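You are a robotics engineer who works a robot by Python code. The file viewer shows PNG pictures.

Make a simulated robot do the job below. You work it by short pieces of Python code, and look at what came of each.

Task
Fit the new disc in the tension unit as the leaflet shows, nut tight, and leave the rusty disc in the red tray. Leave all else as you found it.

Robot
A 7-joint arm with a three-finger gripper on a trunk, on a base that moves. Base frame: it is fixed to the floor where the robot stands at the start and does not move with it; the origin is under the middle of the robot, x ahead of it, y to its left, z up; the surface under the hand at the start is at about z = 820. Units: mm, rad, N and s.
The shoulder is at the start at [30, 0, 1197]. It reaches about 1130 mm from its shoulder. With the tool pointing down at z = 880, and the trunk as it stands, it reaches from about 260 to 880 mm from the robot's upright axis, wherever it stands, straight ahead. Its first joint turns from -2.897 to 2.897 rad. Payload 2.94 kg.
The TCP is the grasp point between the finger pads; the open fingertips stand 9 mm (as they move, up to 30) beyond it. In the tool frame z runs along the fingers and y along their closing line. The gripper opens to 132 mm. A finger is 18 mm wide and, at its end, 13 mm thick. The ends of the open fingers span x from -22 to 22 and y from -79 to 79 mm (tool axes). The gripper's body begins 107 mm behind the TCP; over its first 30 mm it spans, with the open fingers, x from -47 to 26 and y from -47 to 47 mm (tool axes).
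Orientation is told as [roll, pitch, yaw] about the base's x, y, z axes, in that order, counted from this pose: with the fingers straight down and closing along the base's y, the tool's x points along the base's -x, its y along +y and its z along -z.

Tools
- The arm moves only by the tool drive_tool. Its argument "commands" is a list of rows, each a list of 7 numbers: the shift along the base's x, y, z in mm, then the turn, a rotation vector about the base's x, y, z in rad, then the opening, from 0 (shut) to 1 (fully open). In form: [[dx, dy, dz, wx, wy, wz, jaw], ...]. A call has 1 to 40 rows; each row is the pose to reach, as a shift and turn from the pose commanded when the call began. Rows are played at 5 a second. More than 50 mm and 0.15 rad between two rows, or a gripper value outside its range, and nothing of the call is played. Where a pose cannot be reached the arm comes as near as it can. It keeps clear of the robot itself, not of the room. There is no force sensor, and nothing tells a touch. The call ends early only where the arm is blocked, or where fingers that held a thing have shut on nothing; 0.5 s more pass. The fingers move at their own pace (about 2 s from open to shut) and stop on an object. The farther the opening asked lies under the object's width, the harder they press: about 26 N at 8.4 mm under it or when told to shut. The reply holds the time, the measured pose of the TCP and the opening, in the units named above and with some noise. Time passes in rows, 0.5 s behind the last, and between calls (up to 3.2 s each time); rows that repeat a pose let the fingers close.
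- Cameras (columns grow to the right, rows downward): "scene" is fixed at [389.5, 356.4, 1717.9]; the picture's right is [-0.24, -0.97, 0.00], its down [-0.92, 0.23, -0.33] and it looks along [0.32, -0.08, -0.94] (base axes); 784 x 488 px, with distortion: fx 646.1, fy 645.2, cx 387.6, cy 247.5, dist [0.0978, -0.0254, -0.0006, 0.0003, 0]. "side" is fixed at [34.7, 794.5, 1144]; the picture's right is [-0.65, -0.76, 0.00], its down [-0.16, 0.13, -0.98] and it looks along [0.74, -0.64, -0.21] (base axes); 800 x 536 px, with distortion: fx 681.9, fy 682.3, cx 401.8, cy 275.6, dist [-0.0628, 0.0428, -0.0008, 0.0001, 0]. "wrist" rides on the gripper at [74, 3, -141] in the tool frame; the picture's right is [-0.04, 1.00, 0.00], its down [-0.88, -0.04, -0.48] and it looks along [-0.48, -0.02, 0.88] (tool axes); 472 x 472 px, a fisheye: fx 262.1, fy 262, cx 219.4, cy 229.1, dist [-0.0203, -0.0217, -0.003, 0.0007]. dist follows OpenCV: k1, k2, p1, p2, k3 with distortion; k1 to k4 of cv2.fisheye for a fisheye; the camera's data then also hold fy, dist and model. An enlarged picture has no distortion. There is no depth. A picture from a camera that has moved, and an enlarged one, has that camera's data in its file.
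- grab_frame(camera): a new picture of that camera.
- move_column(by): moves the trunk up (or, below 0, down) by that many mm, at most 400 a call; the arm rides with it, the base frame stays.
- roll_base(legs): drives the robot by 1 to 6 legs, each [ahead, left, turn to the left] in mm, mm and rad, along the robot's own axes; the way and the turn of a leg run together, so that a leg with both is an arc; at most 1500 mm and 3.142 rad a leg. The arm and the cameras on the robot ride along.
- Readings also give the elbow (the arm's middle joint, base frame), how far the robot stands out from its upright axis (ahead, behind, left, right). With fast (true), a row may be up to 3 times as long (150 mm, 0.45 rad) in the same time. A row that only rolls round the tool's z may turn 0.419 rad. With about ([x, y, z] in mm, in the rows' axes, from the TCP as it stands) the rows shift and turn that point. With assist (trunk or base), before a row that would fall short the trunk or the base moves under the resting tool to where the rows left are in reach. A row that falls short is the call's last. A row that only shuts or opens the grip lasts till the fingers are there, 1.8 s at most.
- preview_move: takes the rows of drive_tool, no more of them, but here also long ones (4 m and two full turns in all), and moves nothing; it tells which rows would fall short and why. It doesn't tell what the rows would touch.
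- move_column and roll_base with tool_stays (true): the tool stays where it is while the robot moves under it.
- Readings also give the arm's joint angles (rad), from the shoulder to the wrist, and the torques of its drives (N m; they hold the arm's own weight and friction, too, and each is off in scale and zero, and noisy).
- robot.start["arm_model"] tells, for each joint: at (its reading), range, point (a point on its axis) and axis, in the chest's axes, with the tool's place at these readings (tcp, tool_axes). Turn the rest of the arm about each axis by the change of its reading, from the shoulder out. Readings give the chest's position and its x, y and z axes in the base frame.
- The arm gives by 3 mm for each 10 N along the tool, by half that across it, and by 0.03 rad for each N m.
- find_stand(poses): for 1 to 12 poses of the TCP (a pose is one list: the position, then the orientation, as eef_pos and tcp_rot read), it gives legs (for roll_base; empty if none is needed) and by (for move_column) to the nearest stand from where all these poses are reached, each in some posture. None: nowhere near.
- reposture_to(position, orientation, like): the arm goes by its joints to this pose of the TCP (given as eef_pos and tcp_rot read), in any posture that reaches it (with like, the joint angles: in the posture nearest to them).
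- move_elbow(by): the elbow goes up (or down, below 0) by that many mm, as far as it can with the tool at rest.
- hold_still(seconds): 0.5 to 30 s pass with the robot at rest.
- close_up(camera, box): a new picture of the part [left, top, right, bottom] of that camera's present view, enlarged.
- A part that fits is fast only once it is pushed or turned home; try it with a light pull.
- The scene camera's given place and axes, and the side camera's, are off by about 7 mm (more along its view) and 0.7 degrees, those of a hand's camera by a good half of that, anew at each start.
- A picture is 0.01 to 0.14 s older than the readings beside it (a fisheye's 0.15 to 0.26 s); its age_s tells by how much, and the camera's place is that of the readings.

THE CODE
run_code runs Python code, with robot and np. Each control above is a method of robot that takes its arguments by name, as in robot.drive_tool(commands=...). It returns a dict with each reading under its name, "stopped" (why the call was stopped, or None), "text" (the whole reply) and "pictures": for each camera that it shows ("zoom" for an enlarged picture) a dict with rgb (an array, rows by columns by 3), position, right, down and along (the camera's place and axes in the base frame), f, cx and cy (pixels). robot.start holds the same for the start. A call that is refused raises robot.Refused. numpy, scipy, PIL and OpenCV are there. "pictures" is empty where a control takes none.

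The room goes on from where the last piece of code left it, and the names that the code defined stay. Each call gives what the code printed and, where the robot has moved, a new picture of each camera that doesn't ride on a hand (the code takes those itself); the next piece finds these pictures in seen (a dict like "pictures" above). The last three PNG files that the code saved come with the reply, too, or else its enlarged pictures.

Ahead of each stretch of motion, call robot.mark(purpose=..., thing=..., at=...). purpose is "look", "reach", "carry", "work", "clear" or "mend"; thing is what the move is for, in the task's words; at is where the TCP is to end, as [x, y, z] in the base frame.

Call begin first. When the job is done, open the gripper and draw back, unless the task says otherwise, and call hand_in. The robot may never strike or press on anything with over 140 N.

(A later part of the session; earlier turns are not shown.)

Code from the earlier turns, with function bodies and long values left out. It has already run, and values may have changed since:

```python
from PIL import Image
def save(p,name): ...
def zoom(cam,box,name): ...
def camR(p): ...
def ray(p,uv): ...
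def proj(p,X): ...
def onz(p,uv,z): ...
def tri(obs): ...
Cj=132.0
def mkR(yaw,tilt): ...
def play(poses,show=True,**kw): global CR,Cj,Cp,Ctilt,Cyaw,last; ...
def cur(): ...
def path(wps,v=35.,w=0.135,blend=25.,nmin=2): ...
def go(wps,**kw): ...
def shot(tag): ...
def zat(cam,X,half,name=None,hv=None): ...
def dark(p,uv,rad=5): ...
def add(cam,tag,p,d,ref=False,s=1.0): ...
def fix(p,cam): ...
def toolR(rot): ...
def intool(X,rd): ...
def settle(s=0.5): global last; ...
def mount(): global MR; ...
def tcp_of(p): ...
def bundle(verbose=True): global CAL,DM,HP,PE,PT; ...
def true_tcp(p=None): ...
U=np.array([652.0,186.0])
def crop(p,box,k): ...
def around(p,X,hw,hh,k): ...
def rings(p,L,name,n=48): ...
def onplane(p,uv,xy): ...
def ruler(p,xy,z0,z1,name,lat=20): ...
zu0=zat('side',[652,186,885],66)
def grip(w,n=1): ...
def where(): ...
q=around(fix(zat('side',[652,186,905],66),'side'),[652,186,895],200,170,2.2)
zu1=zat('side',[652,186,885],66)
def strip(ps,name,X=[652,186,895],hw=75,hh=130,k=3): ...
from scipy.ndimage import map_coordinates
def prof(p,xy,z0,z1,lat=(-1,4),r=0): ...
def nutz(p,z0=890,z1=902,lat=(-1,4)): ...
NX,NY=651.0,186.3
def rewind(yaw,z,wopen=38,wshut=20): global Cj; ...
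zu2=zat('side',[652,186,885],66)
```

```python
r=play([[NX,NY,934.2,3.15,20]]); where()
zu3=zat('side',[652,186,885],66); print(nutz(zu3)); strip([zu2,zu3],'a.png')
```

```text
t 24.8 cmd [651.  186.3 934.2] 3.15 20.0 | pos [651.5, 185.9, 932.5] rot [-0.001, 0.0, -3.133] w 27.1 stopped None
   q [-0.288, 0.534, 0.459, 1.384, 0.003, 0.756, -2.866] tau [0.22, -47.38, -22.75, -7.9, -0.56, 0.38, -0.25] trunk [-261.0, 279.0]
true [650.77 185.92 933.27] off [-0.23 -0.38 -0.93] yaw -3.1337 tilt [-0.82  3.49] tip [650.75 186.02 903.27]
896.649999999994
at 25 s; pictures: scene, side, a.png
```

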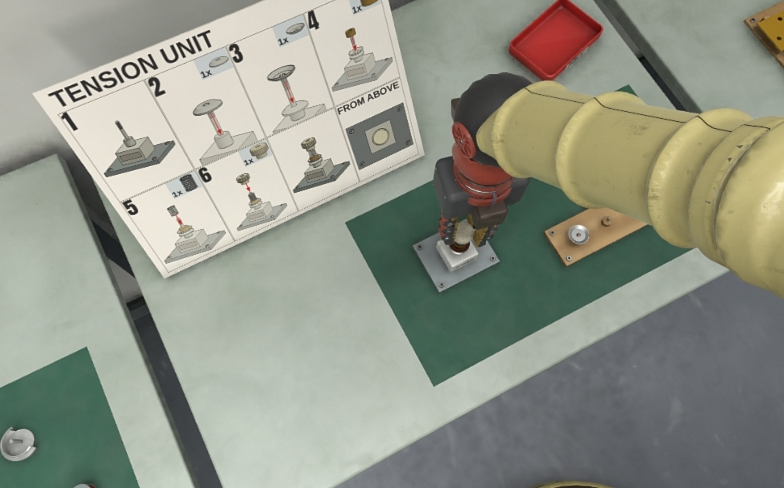

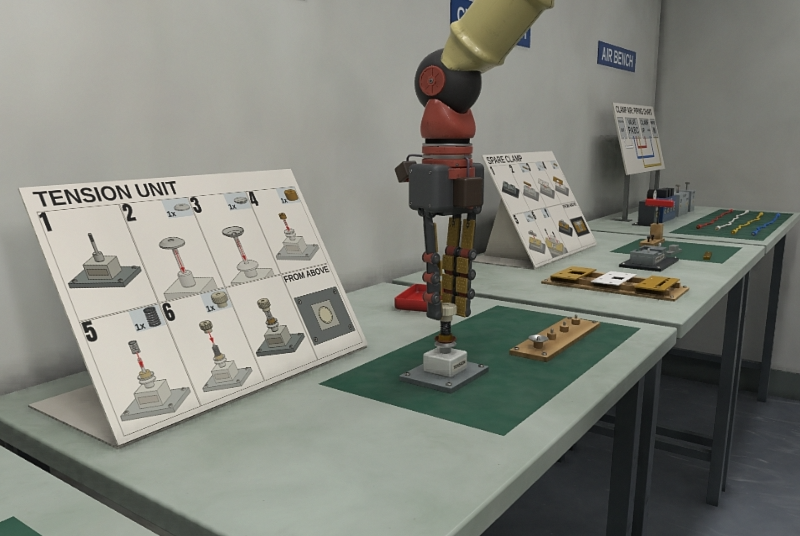

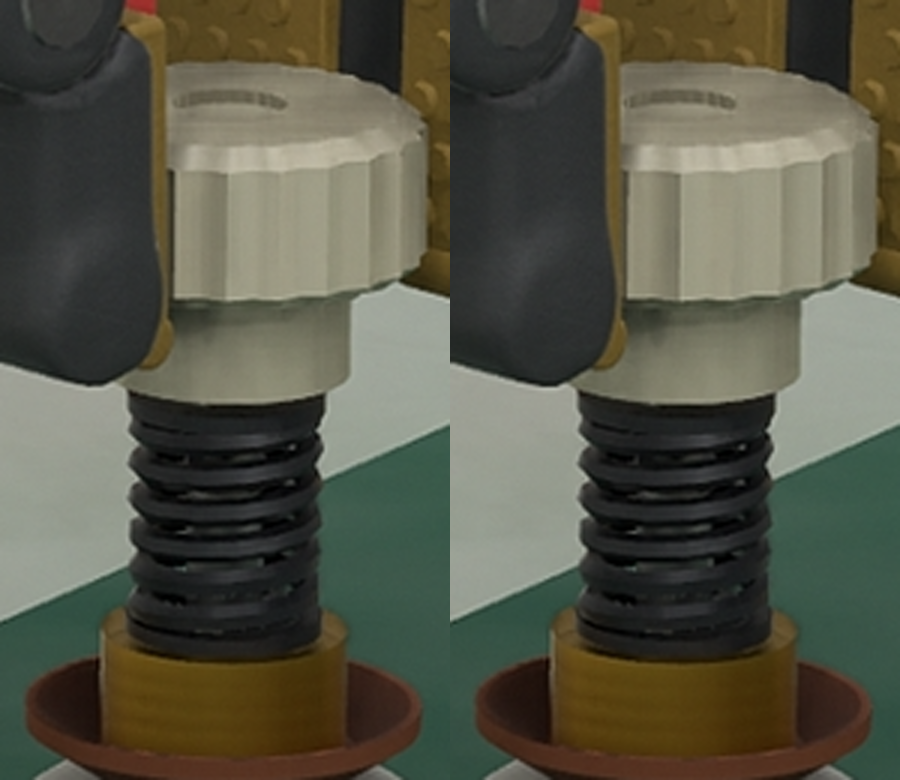

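```python
rewind(-2.6,931.0); where()
print(nutz(zat('side',[652,186,885],66),lat=(5,6.5)))
r=go([[NX,NY,935.0,3.15,20]],w=0.36); where()
zu4=zat('side',[652,186,885],66); print(nutz(zu4)); strip([zu3,zu4],'a.png')
```

```text
t 30.9 cmd [651.  186.3 931. ] -2.6 20.0 | pos [651.3, 186.1, 932.7] rot [0.002, -0.003, -2.6] w 26.9 stopped None
   q [-0.291, 0.531, 0.475, 1.368, -0.003, 0.763, 2.894] tau [-1.73, -41.71, -20.17, -6.25, 0.37, 0.02, -0.19] trunk [-261.0, 279.0]
true [650.5  185.73 933.9 ] off [-0.5  -0.57  2.9 ] yaw -2.6034 tilt [-2.37 -4.24] tip [650.43 185.61 903.9 ]
896.599999999994
t 35.1 cmd [651.  186.3 935. ] 3.15 20.0 | pos [651.0, 184.4, 933.8] rot [0.003, 0.0, -3.129] w 26.9 stopped None
   q [-0.291, 0.52, 0.489, 1.363, -0.003, 0.764, -2.861] tau [-1.86, -49.55, -24.69, -8.8, 0.06, -0.07, 0.01] trunk [-261.0, 279.0]
true [651.05 186.46 933.51] off [ 0.05  0.16 -1.49] yaw -3.1313 tilt [-0.24 -2.03] tip [651.05 186.4  903.5 ]
897.5499999999931
at 35 s; pictures: scene, side, a.png
```

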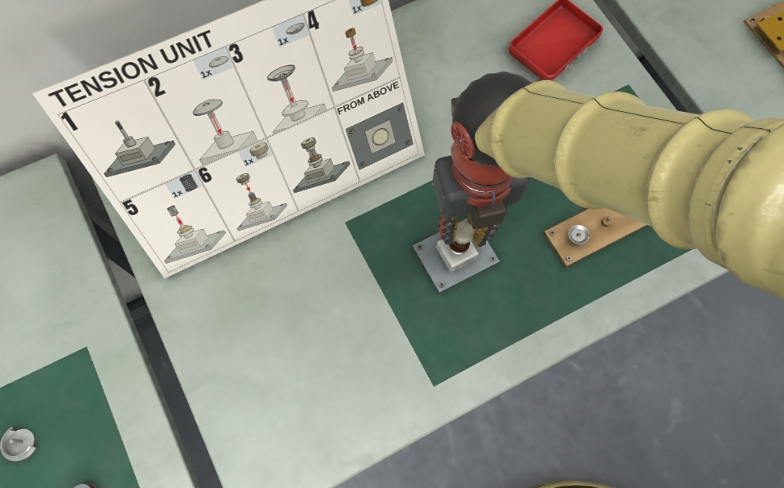

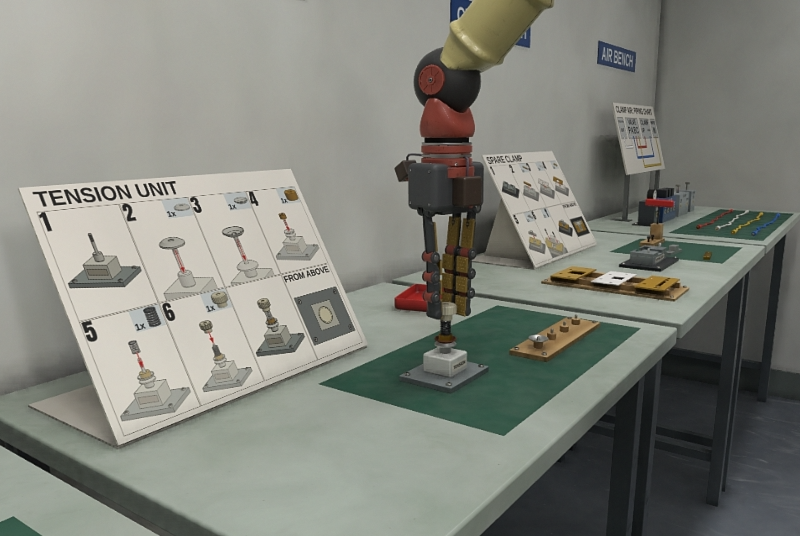

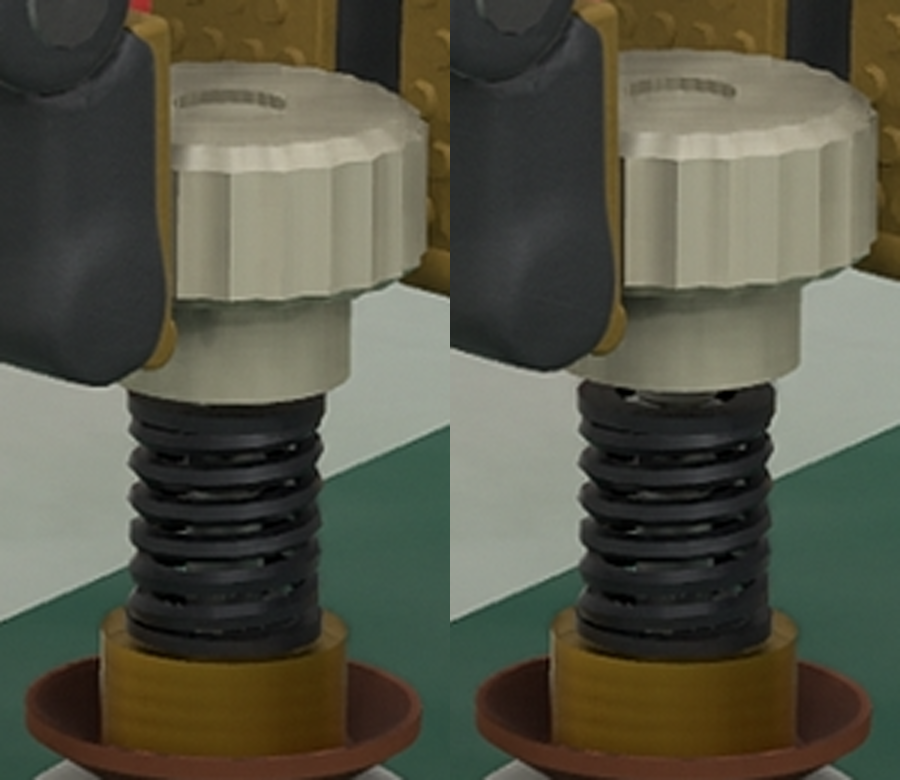

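```python
rewind(-2.6,932.2); where()
print(nutz(zat('side',[652,186,885],66),lat=(5,6.5)))
r=go([[NX,NY,935.8,3.15,20]],w=0.36); where()
zu5=zat('side',[652,186,885],66); print(nutz(zu5)); strip([zu4,zu5],'a.png')
```

```text
t 41.3 cmd [651.  186.3 932.2] -2.6 20.0 | pos [650.6, 184.3, 933.6] rot [-0.002, 0.0, -2.602] w 27.2 stopped None
   q [-0.288, 0.541, 0.454, 1.382, 0.005, 0.761, 2.885] tau [-0.37, -42.64, -21.34, -7.82, -0.68, -1.15, -0.09] trunk [-261.0, 279.0]
true [651.09 187.17 934.11] off [0.09 0.87 1.91] yaw -2.6042 tilt [-2.27  4.15] tip [651.02 187.29 904.11]
897.5499999999931
t 45.5 cmd [651.  186.3 935.8] 3.15 20.0 | pos [651.1, 185.3, 933.9] rot [0.001, 0.003, -3.134] w 27.2 stopped None
   q [-0.29, 0.522, 0.475, 1.379, -0.002, 0.757, -2.857] tau [-0.08, -50.16, -23.59, -7.57, -0.55, 0.2, -0.12] trunk [-261.0, 279.0]
true [650.72 185.38 934.73] off [-0.28 -0.92 -1.07] yaw -3.1371 tilt [ 3.6  -1.35] tip [650.82 185.34 904.72]
898.4499999999923
at 45 s; pictures: scene, side, a.png
```

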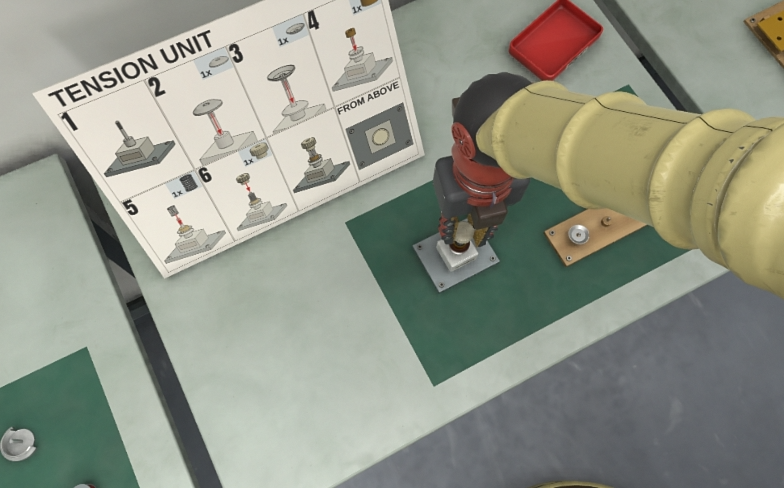

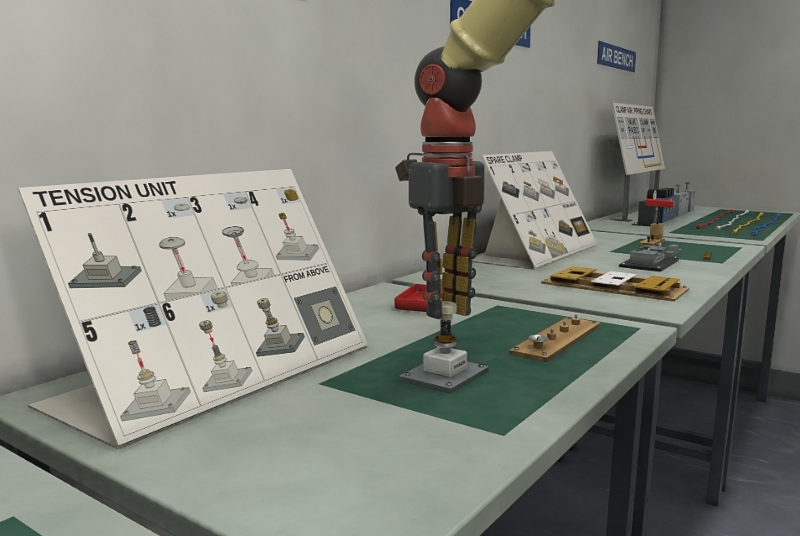

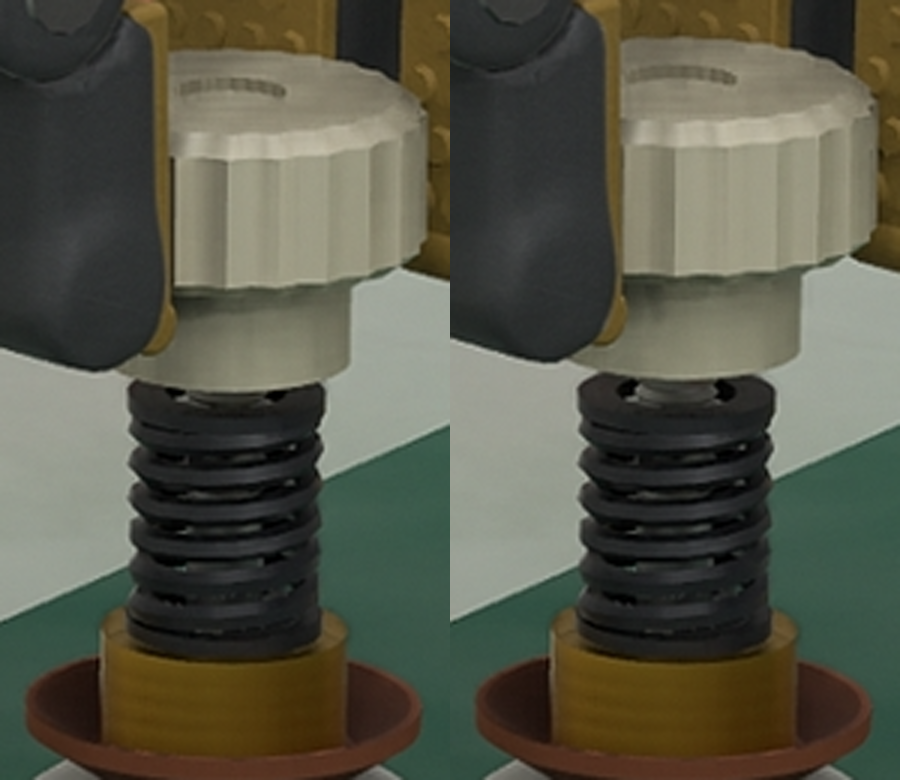

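```python
zn=nutz(zu5); zprev=zu5
for i in range(2):
    z0=zn+34.65
    rewind(-2.6,z0)
    r=go([[NX,NY,z0+3.6,3.15,20]],w=0.36); where()
    zu6=zat('side',[652,186,885],66); z2=nutz(zu6,zn-0.5,zn+6); print('nut',z2,z2-zn); strip([zprev,zu6],'a.png'); zprev=zu6
    d=z2-zn; zn=z2
    if r['stopped'] or abs(d-0.92)>0.2 or r['joint torques'][1]>-47: break
```

```text
t 51.7 cmd [651.  186.3 933.1] -2.6 20.0 | pos [651.7, 185.4, 935.5] rot [-0.001, 0.0, -2.598] w 27.2 stopped None
   q [-0.288, 0.534, 0.459, 1.381, 0.003, 0.763, 2.883] tau [-0.51, -41.26, -19.97, -6.4, -0.74, 0.49, 0.02] trunk [-261.0, 279.0]
t 56.1 cmd [651.  186.3 936.7] 3.15 20.0 | pos [652.3, 185.0, 939.1] rot [0.001, 0.0, -3.132] w 27.2 stopped None
   q [-0.288, 0.541, 0.438, 1.391, 0.0, 0.766, -2.864] tau [-1.44, -41.34, -20.05, -6.5, -0.19, 0.01, -0.1] trunk [-261.0, 279.0]
true [652.01 185.71 939.15] off [ 1.01 -0.59  2.45] yaw -3.1325 tilt [-1.99 -0.81] tip [651.95 185.69 909.15]
nut 901.649999999989 3.199999999996635
at 56 s; pictures: scene, side, a.png
```

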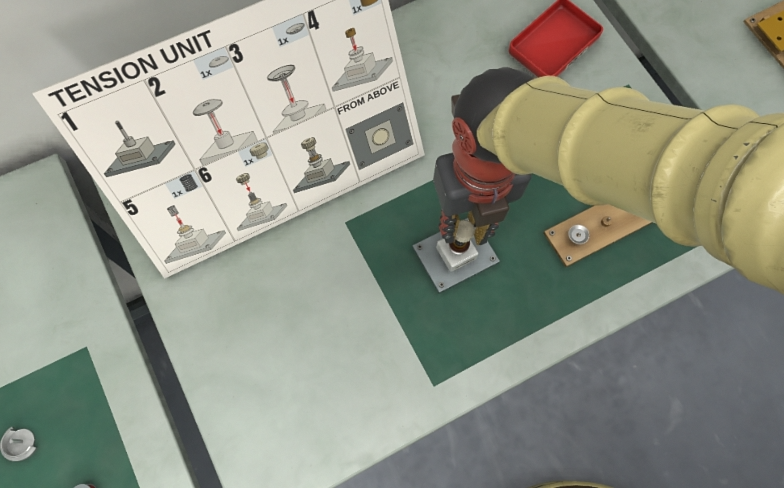

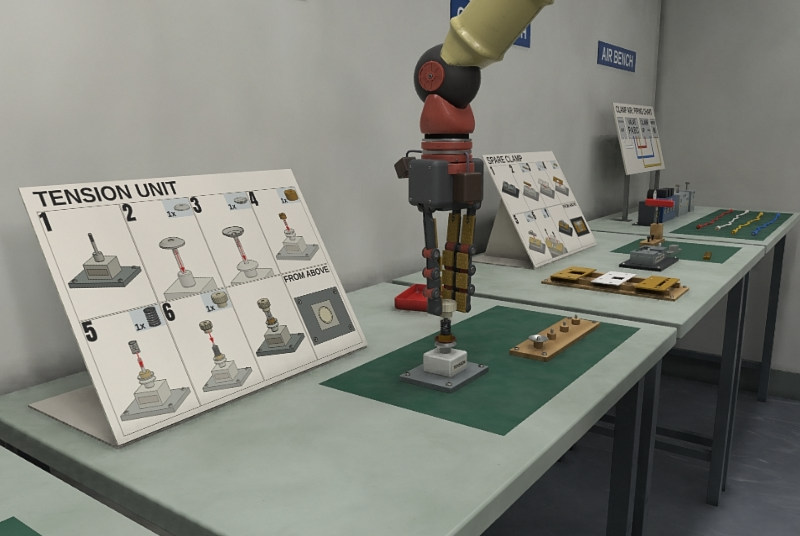

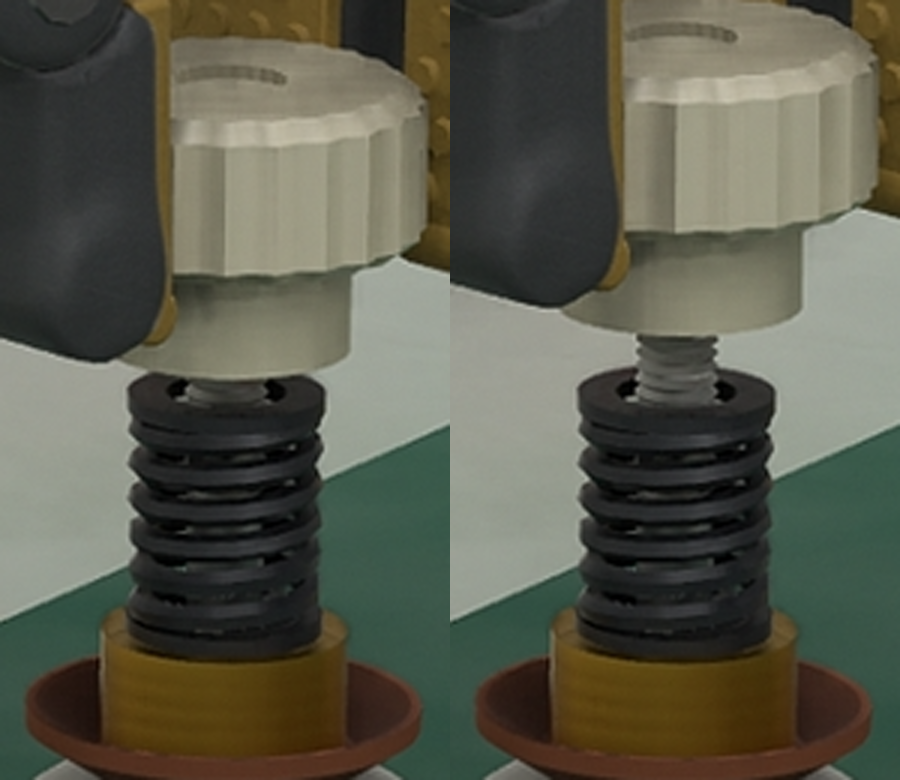

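```python
wn_ref=zat('wrist',[652,186,912],45)
robot.mark(purpose='carry',thing='nut',at=[667,-136,871])
r=go([[NX,NY,985,3.15,20],[666.6,-135.6,935,2.17,20],[666.6,-135.6,886,2.17,20]],v=32,blend=25)
settle(); where()
def look(X,tag='',k=3.0,hw=130,hh=110,zr=None):
    global Ld,Ls,Lw
    X=np.array(X,float)
    Ld=around(fix(zat('side',X,66),'side'),X,hw,hh,k); Ls=around(fix(zat('scene',X,65),'scene'),X,hw,hh,k); Lw=fix(zat('wrist',X,45),'wrist')
    zr=zr or (int(X[2]-20),int(X[2]+20))
    ruler(Ld,X[:2],zr[0],zr[1],'a.png',24); save(Ls,'b.png'); save(Lw,'c.png')
look(PT['p3']+[0,0,8])
```

```text
t 60.2 cmd [ 666.6 -135.6  886. ] 2.17 20.0 | pos [667.1, -134.9, 887.7] rot [-0.003, 0.0, 2.173] w 27.2 stopped None
   q [0.211, 0.609, 0.476, 1.353, 0.003, 0.696, -2.388] tau [-1.57, -42.83, -19.95, -6.12, -0.07, -0.18, 0.07] trunk [-261.0, 279.0]
t 60.7 [667.0, -135.0, 887.7] [-0.003, 0.0, 2.173] 27.2 [0.213, 0.609, 0.476, 1.353, 0.005, 0.695, -2.389] [-1.11, -43.84, -19.98, -5.77, 0.08, -0.07, 0.05]
true [ 665.78 -134.73  889.25] off [-0.82  0.87  3.25] yaw 2.1745 tilt [2.43 3.9 ] tip [ 665.85 -134.61  859.25]
at 61 s; pictures: scene, side, a.png, b.png, c.png
```

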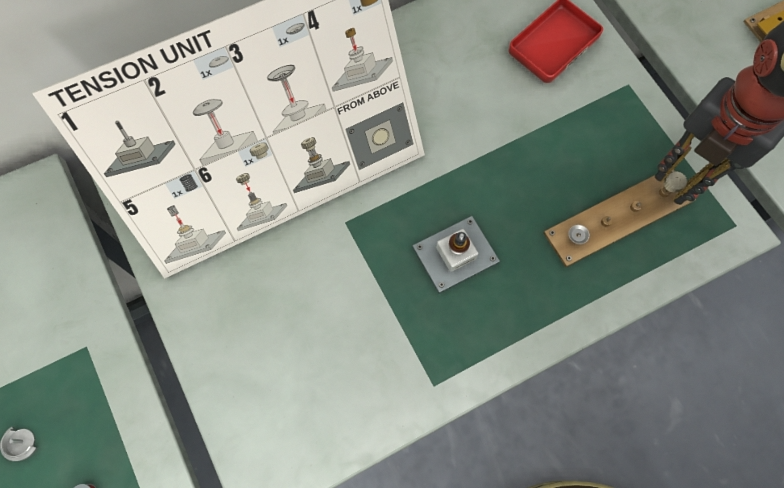

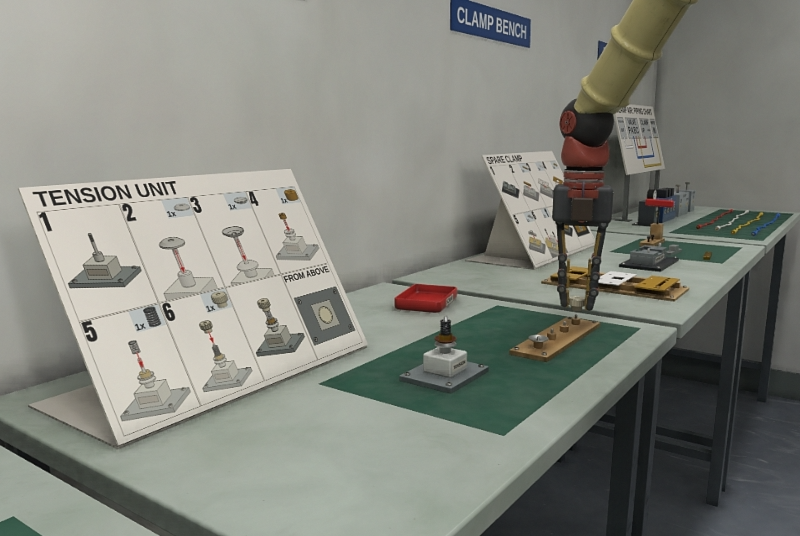

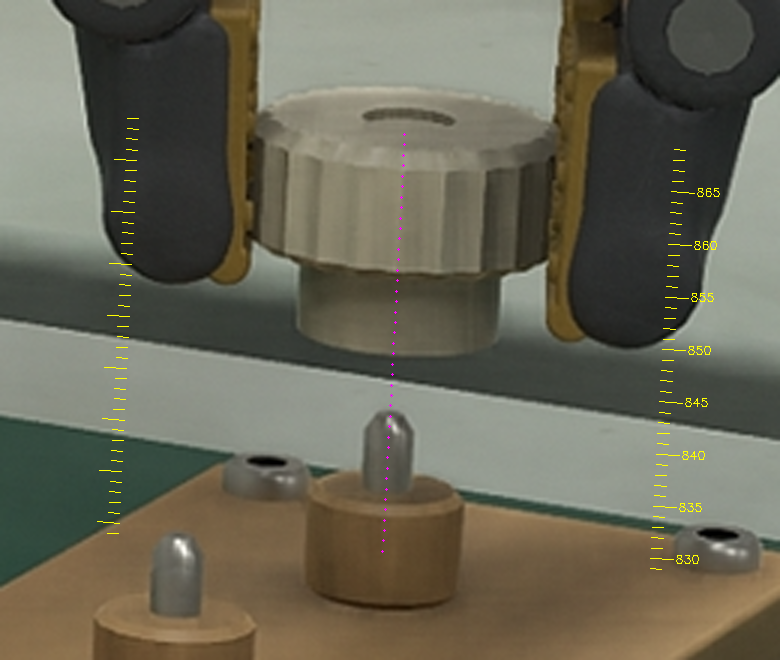

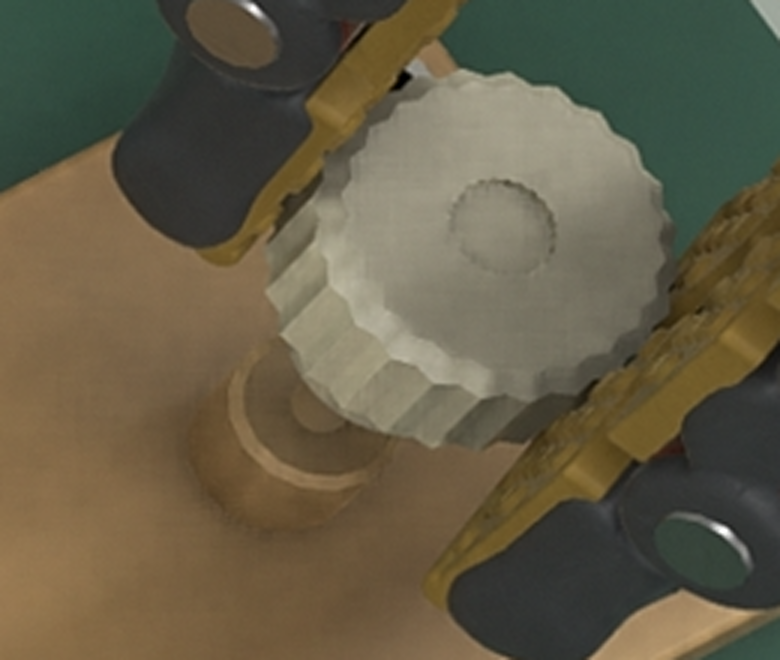

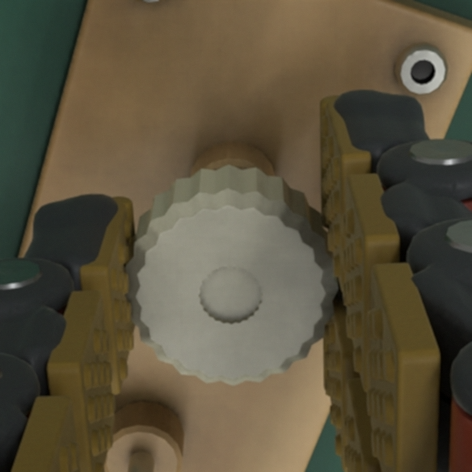

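```python
Xn,e=tri([(Ld,(408,117)),(Ls,(502,227))]); print(Xn,e,Xn-PT['p3'])
p3=PT['p3']
L=[(Xn,4.2),(Xn-[0,0,1.2],14.4),(Xn-[0,0,20.3],9),(np.r_[p3[:2],834.8],7,(0,255,255)),(np.r_[p3[:2],835.2],2.25,(0,255,255)),(np.r_[p3[:2],826.5],7,(0,255,255))]
rings(Ld,L,'a.png'); rings(Ls,L,'b.png')
Qd=around(fix(zat('side',[652,186,890],66),'side'),[652,186,890],80,100,3); Qs=around(fix(zat('scene',[652,186,890],65),'scene'),[652,186,890],80,100,3)
Image.fromarray(np.hstack([Qd['rgb'],Qs['rgb']])).save('c.png')
```

```text
[ 667.52 -136.25  870.55] [0.0, 0.0] [-0.12 -0.25 28.56]
at 61 s; pictures: a.png, b.png, c.png
```

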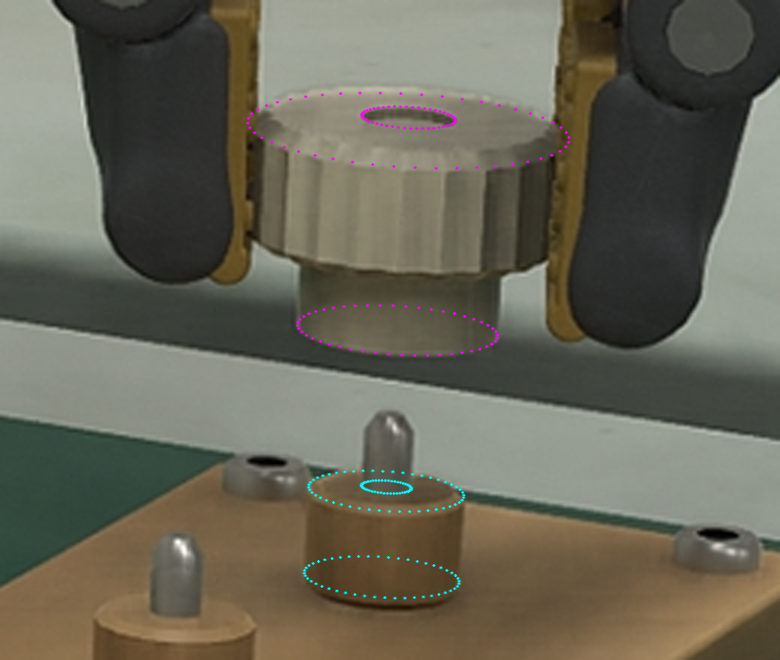

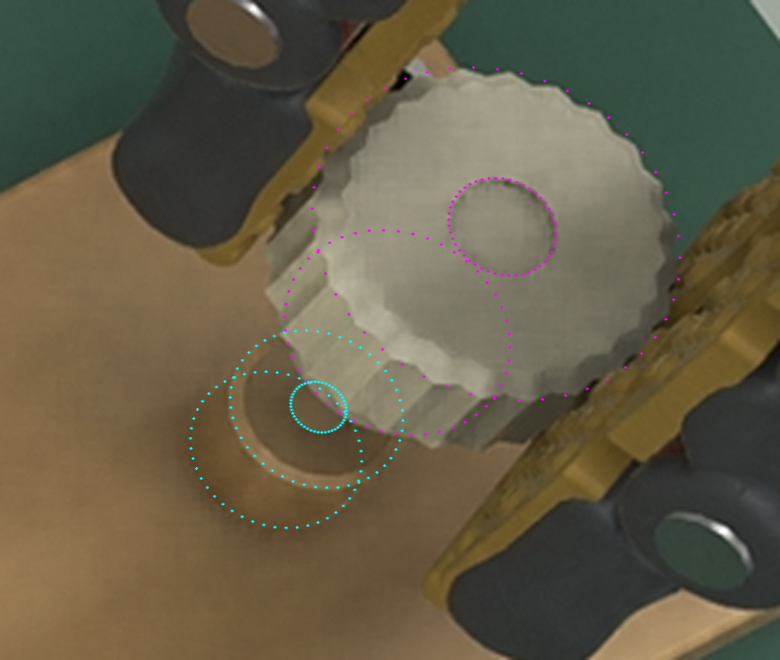

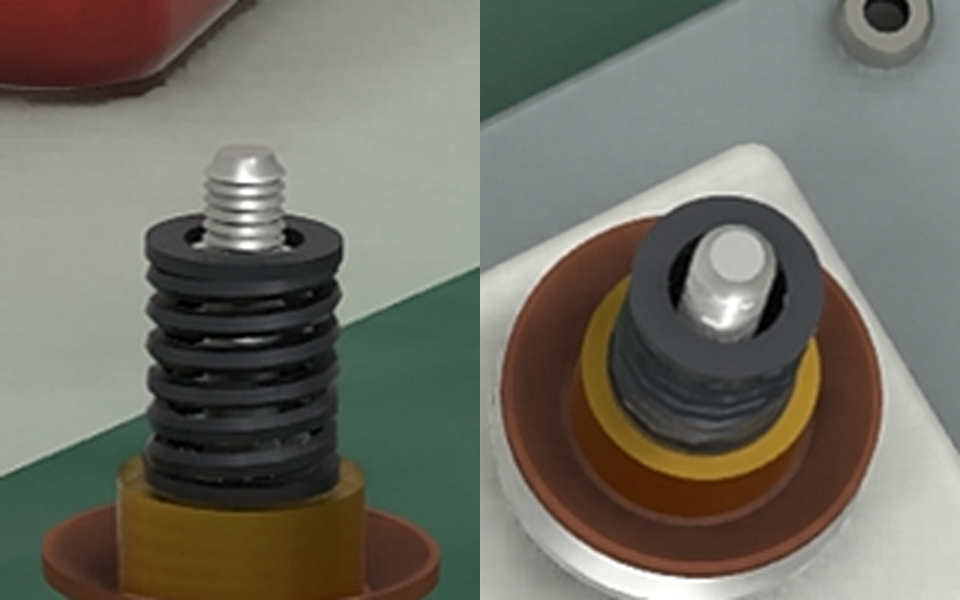

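```python
print('stud',tri([(Qd,(245,150)),(Qs,(258,252))]),'spring top',tri([(Qd,(245,238)),(Qs,(247,285))]))
r=go([[666.7,-135.4,870.6,2.17,20]],v=7); where()
look(PT['p3']+[0,0,0])
```

```text
stud (array([651.85, 186.15, 901.71]), [0.0, 0.0]) spring top (array([651.62, 186.3 , 895.1 ]), [0.0, 0.0])
t 61.9 cmd [ 666.7 -135.4  870.6] 2.17 20.0 | pos [667.1, -135.4, 872.2] rot [-0.003, 0.0, 2.173] w 27.2 stopped None
   q [0.213, 0.63, 0.483, 1.344, 0.005, 0.677, -2.389] tau [-0.91, -43.74, -19.67, -5.98, 0.05, -0.3, -0.13] trunk [-261.0, 279.0]
true [ 667.73 -134.59  873.23] off [1.03 0.81 2.63] yaw 2.1711 tilt [2.65 5.32] tip [ 667.81 -134.44  843.22]
at 62 s; pictures: scene, side, a.png, b.png, c.png
```

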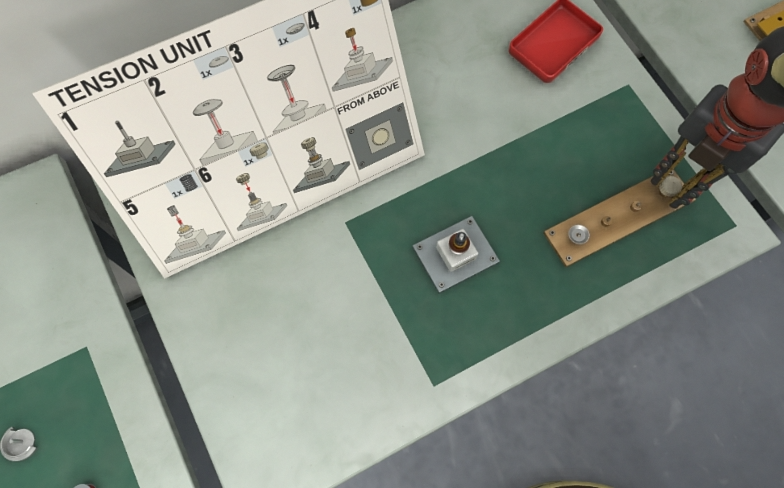

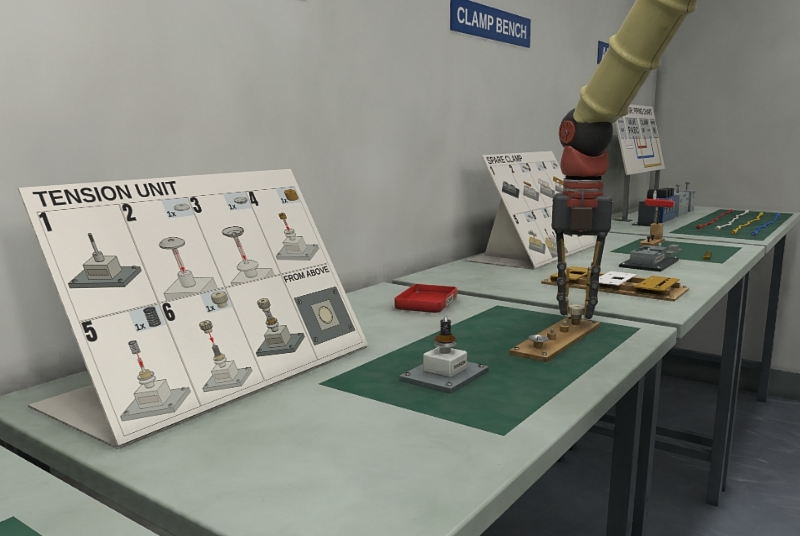

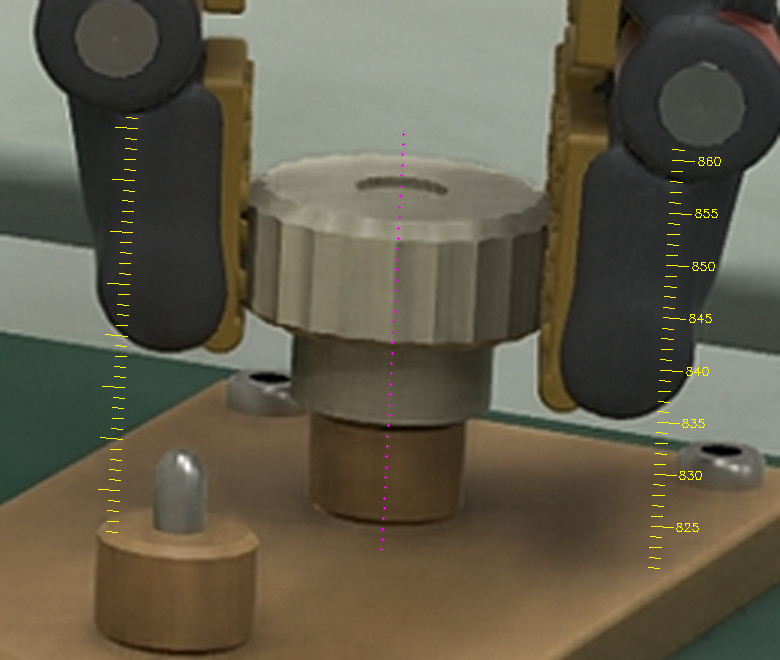

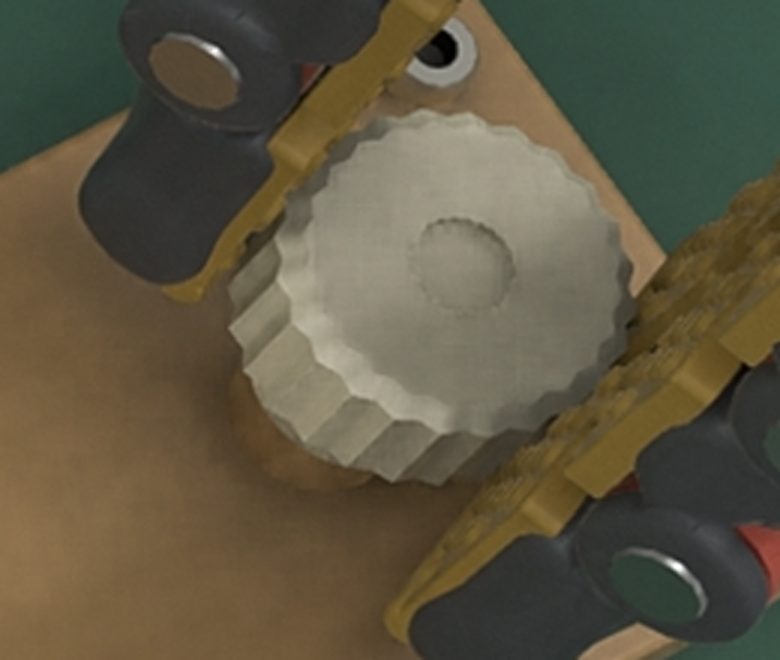

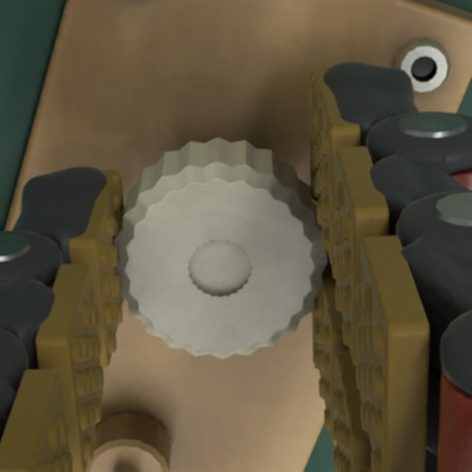

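```python
def release_to(w,wps,**kw):
    global Cj
    o=cur(); o[4]=w; Cj=w
    return play([o]+path(wps,**kw))
robot.mark(purpose='clear',thing='nut',at=[667,-136,871])
grip(38)
robot.mark(purpose='reach',thing='spring',at=[652,186,912])
r=go([[666.7,-135.4,925,2.17,38],[650.9,187.0,970,2.37,28],[650.9,187.0,912,2.37,28]],v=36,blend=28); where()
look([652,186,890])
```

```text
t 62.9 cmd [ 666.7 -135.4  870.6] 2.17 38.0 | pos [667.2, -135.6, 872.4] rot [-0.001, 0.0, 2.173] w 37.9 stopped None
   q [0.213, 0.632, 0.483, 1.342, 0.005, 0.679, -2.389] tau [-1.12, -43.96, -19.74, -6.62, -0.02, -0.14, -0.1] trunk [-261.0, 279.0]
t 67.0 cmd [650.9 187.  912. ] 2.37 28.0 | pos [650.6, 186.0, 913.7] rot [0.004, 0.0, 2.372] w 27.7 stopped None
   q [-0.29, 0.564, 0.473, 1.367, -0.002, 0.735, -2.08] tau [-0.54, -42.83, -19.74, -6.57, -0.05, -0.34, -0.14] trunk [-261.0, 279.0]
true [651.22 186.64 912.87] off [ 0.32 -0.36  0.87] yaw 2.3718 tilt [-1.32 -1.8 ] tip [651.18 186.59 882.87]
at 67 s; pictures: scene, side, a.png, b.png, c.png
```

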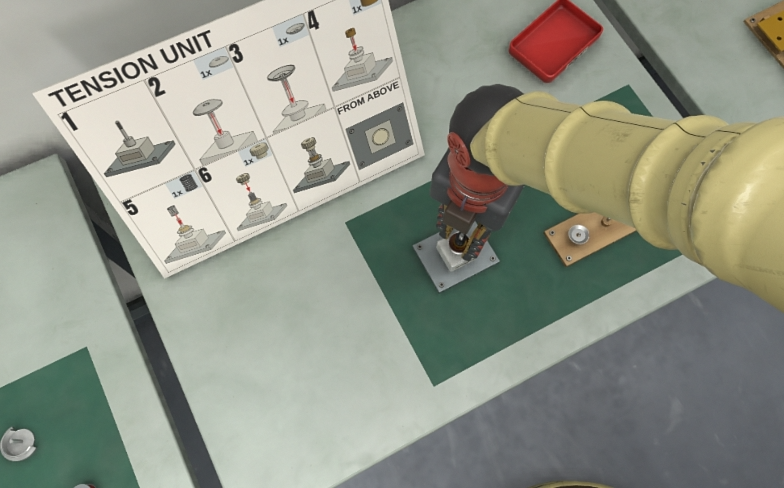

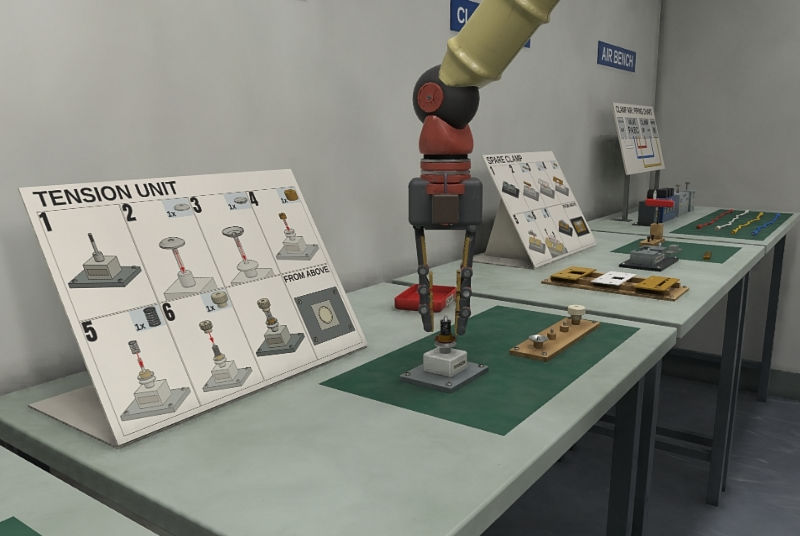

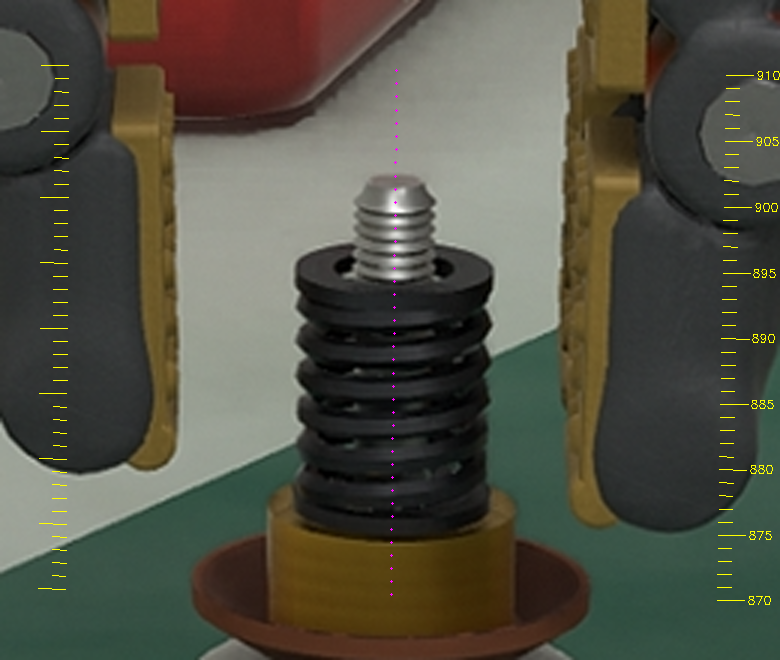

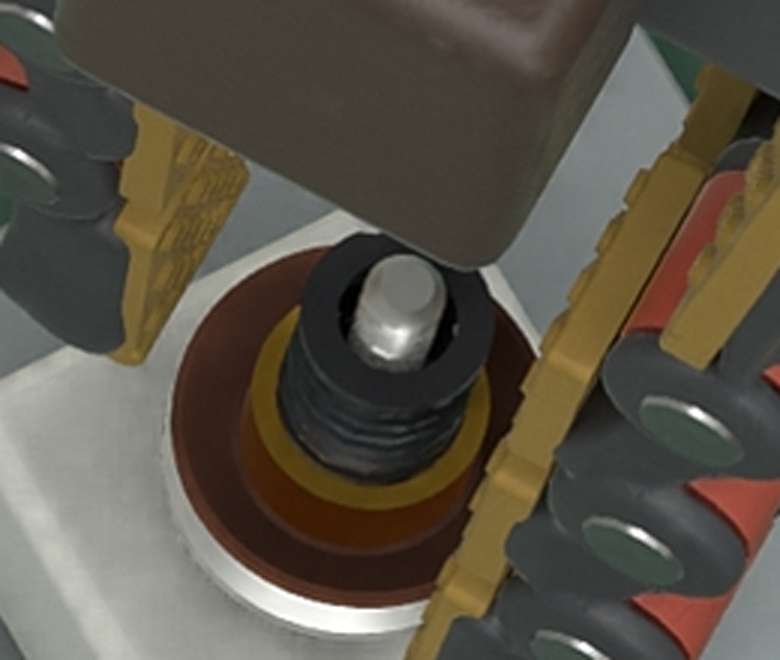

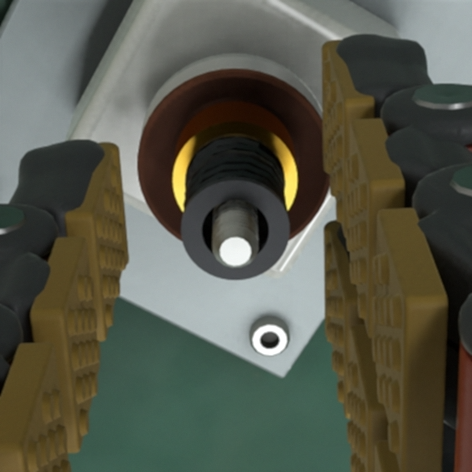

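```python
def wtool(p,uv,zt):
    """p: fixed wrist picture (current pose)"""
    P,Rt=true_tcp(); o,d=ray(p,uv); o=Rt.T@(o-P); d=Rt.T@d; return o+d*(zt-o[2])/d[2]
print(wtool(Lw,(235,250),10.1), wtool(Lw,(236,230),16.8))
print(onplane(Ld,(150,469),U),onplane(Ld,(178,400),U),onplane(Ld,(564,400),U))
print(wtool(Lw,(443,96),0.9),HP)
```

```text
[ 1.02  1.88 10.1 ] [ 0.89  2.01 16.8 ]
[-17.81 879.31] [-15.79 884.63] [ 12.55 885.1 ]
[23.35 26.52  0.9 ] [ 10.26  13.12  36.16   3.63  36.68 -22.74  79.05 -17.81  79.93 -44.06]
at 67 s; pictures: none, as the robot has not moved
```

```python
r=play([[650.9,185.7,912,2.37,7],[650.9,185.7,912,2.37,7]]); where()
look([652,186,890])
```

```text
t 67.9 cmd [650.9 185.7 912. ] 2.37 7.0 | pos [652.1, 184.7, 914.4] rot [0.006, 0.0, 2.372] w 12.5 stopped None
   q [-0.288, 0.565, 0.473, 1.365, -0.003, 0.738, -2.08] tau [-0.77, -43.12, -19.82, -6.15, -0.02, -0.32, -0.05] trunk [-261.0, 279.0]
true [650.72 184.83 914.9 ] off [-0.18 -0.87  2.9 ] yaw 2.3704 tilt [-1.89 -3.75] tip [650.66 184.72 884.9 ]
at 68 s; pictures: scene, side, a.png, b.png, c.png
```

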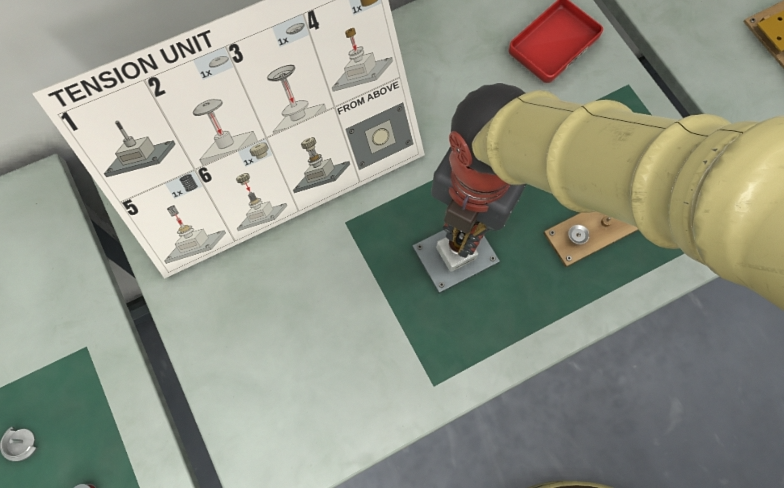

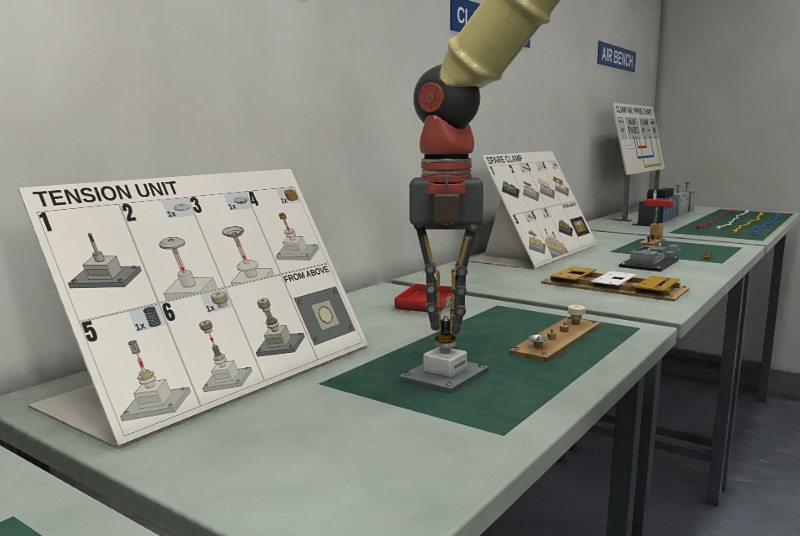

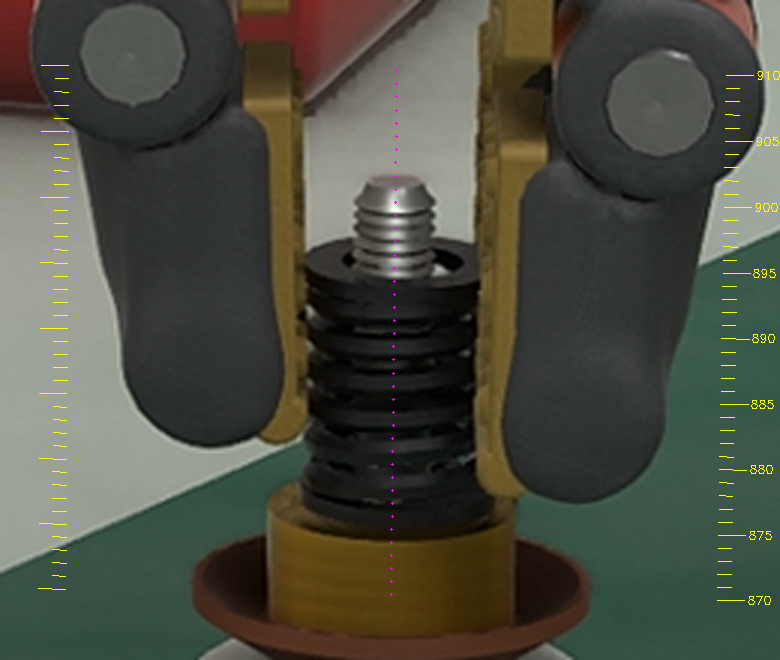

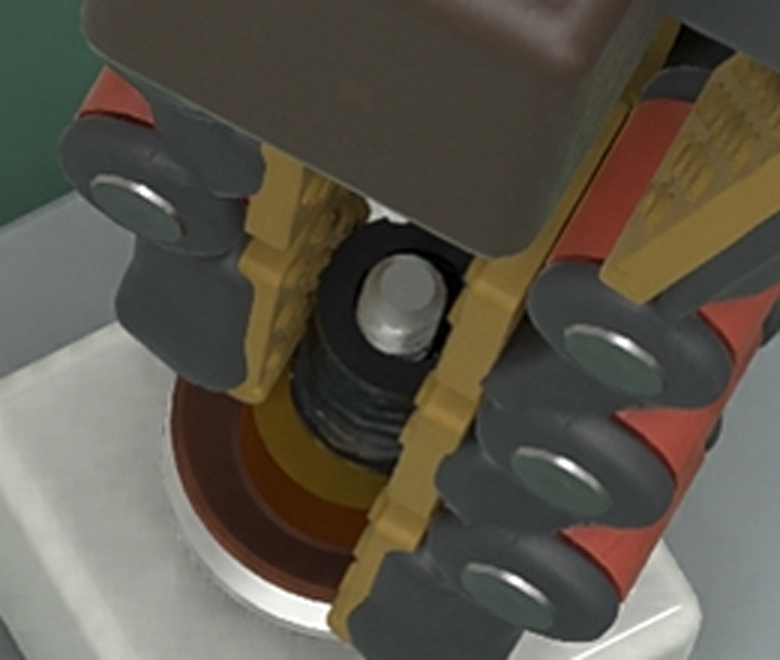

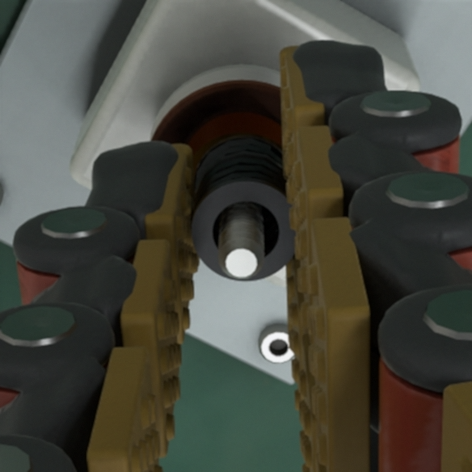

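```python
robot.mark(purpose='carry',thing='spring',at=[656,-87,870])
r=go([[650.9,185.9,975,2.37,7],[655.0,-86.3,935,2.19,7],[655.0,-86.3,884,2.19,7]],v=32,blend=25)
settle(); where(); look(PT['p2']+[0,0,8])
```

```text
t 71.9 cmd [655.  -86.3 884. ] 2.19 7.0 | pos [655.3, -87.2, 885.9] rot [0.0, -0.002, 2.194] w 12.5 stopped None
   q [0.141, 0.562, 0.515, 1.393, 0.005, 0.668, -2.339] tau [-1.39, -41.59, -19.46, -6.31, -0.09, -0.16, -0.11] trunk [-261.0, 279.0]
t 72.4 [655.1, -87.7, 886.2] [-0.002, -0.004, 2.194] 12.5 [0.141, 0.56, 0.515, 1.393, 0.005, 0.668, -2.339] [-1.38, -41.71, -19.58, -6.07, -0.11, -0.21, -0.1]
true [656.81 -88.39 886.58] off [ 1.81 -2.09  2.58] yaw 2.1916 tilt [1.67 4.03] tip [656.86 -88.27 856.58]
at 72 s; pictures: scene, side, a.png, b.png, c.png
```

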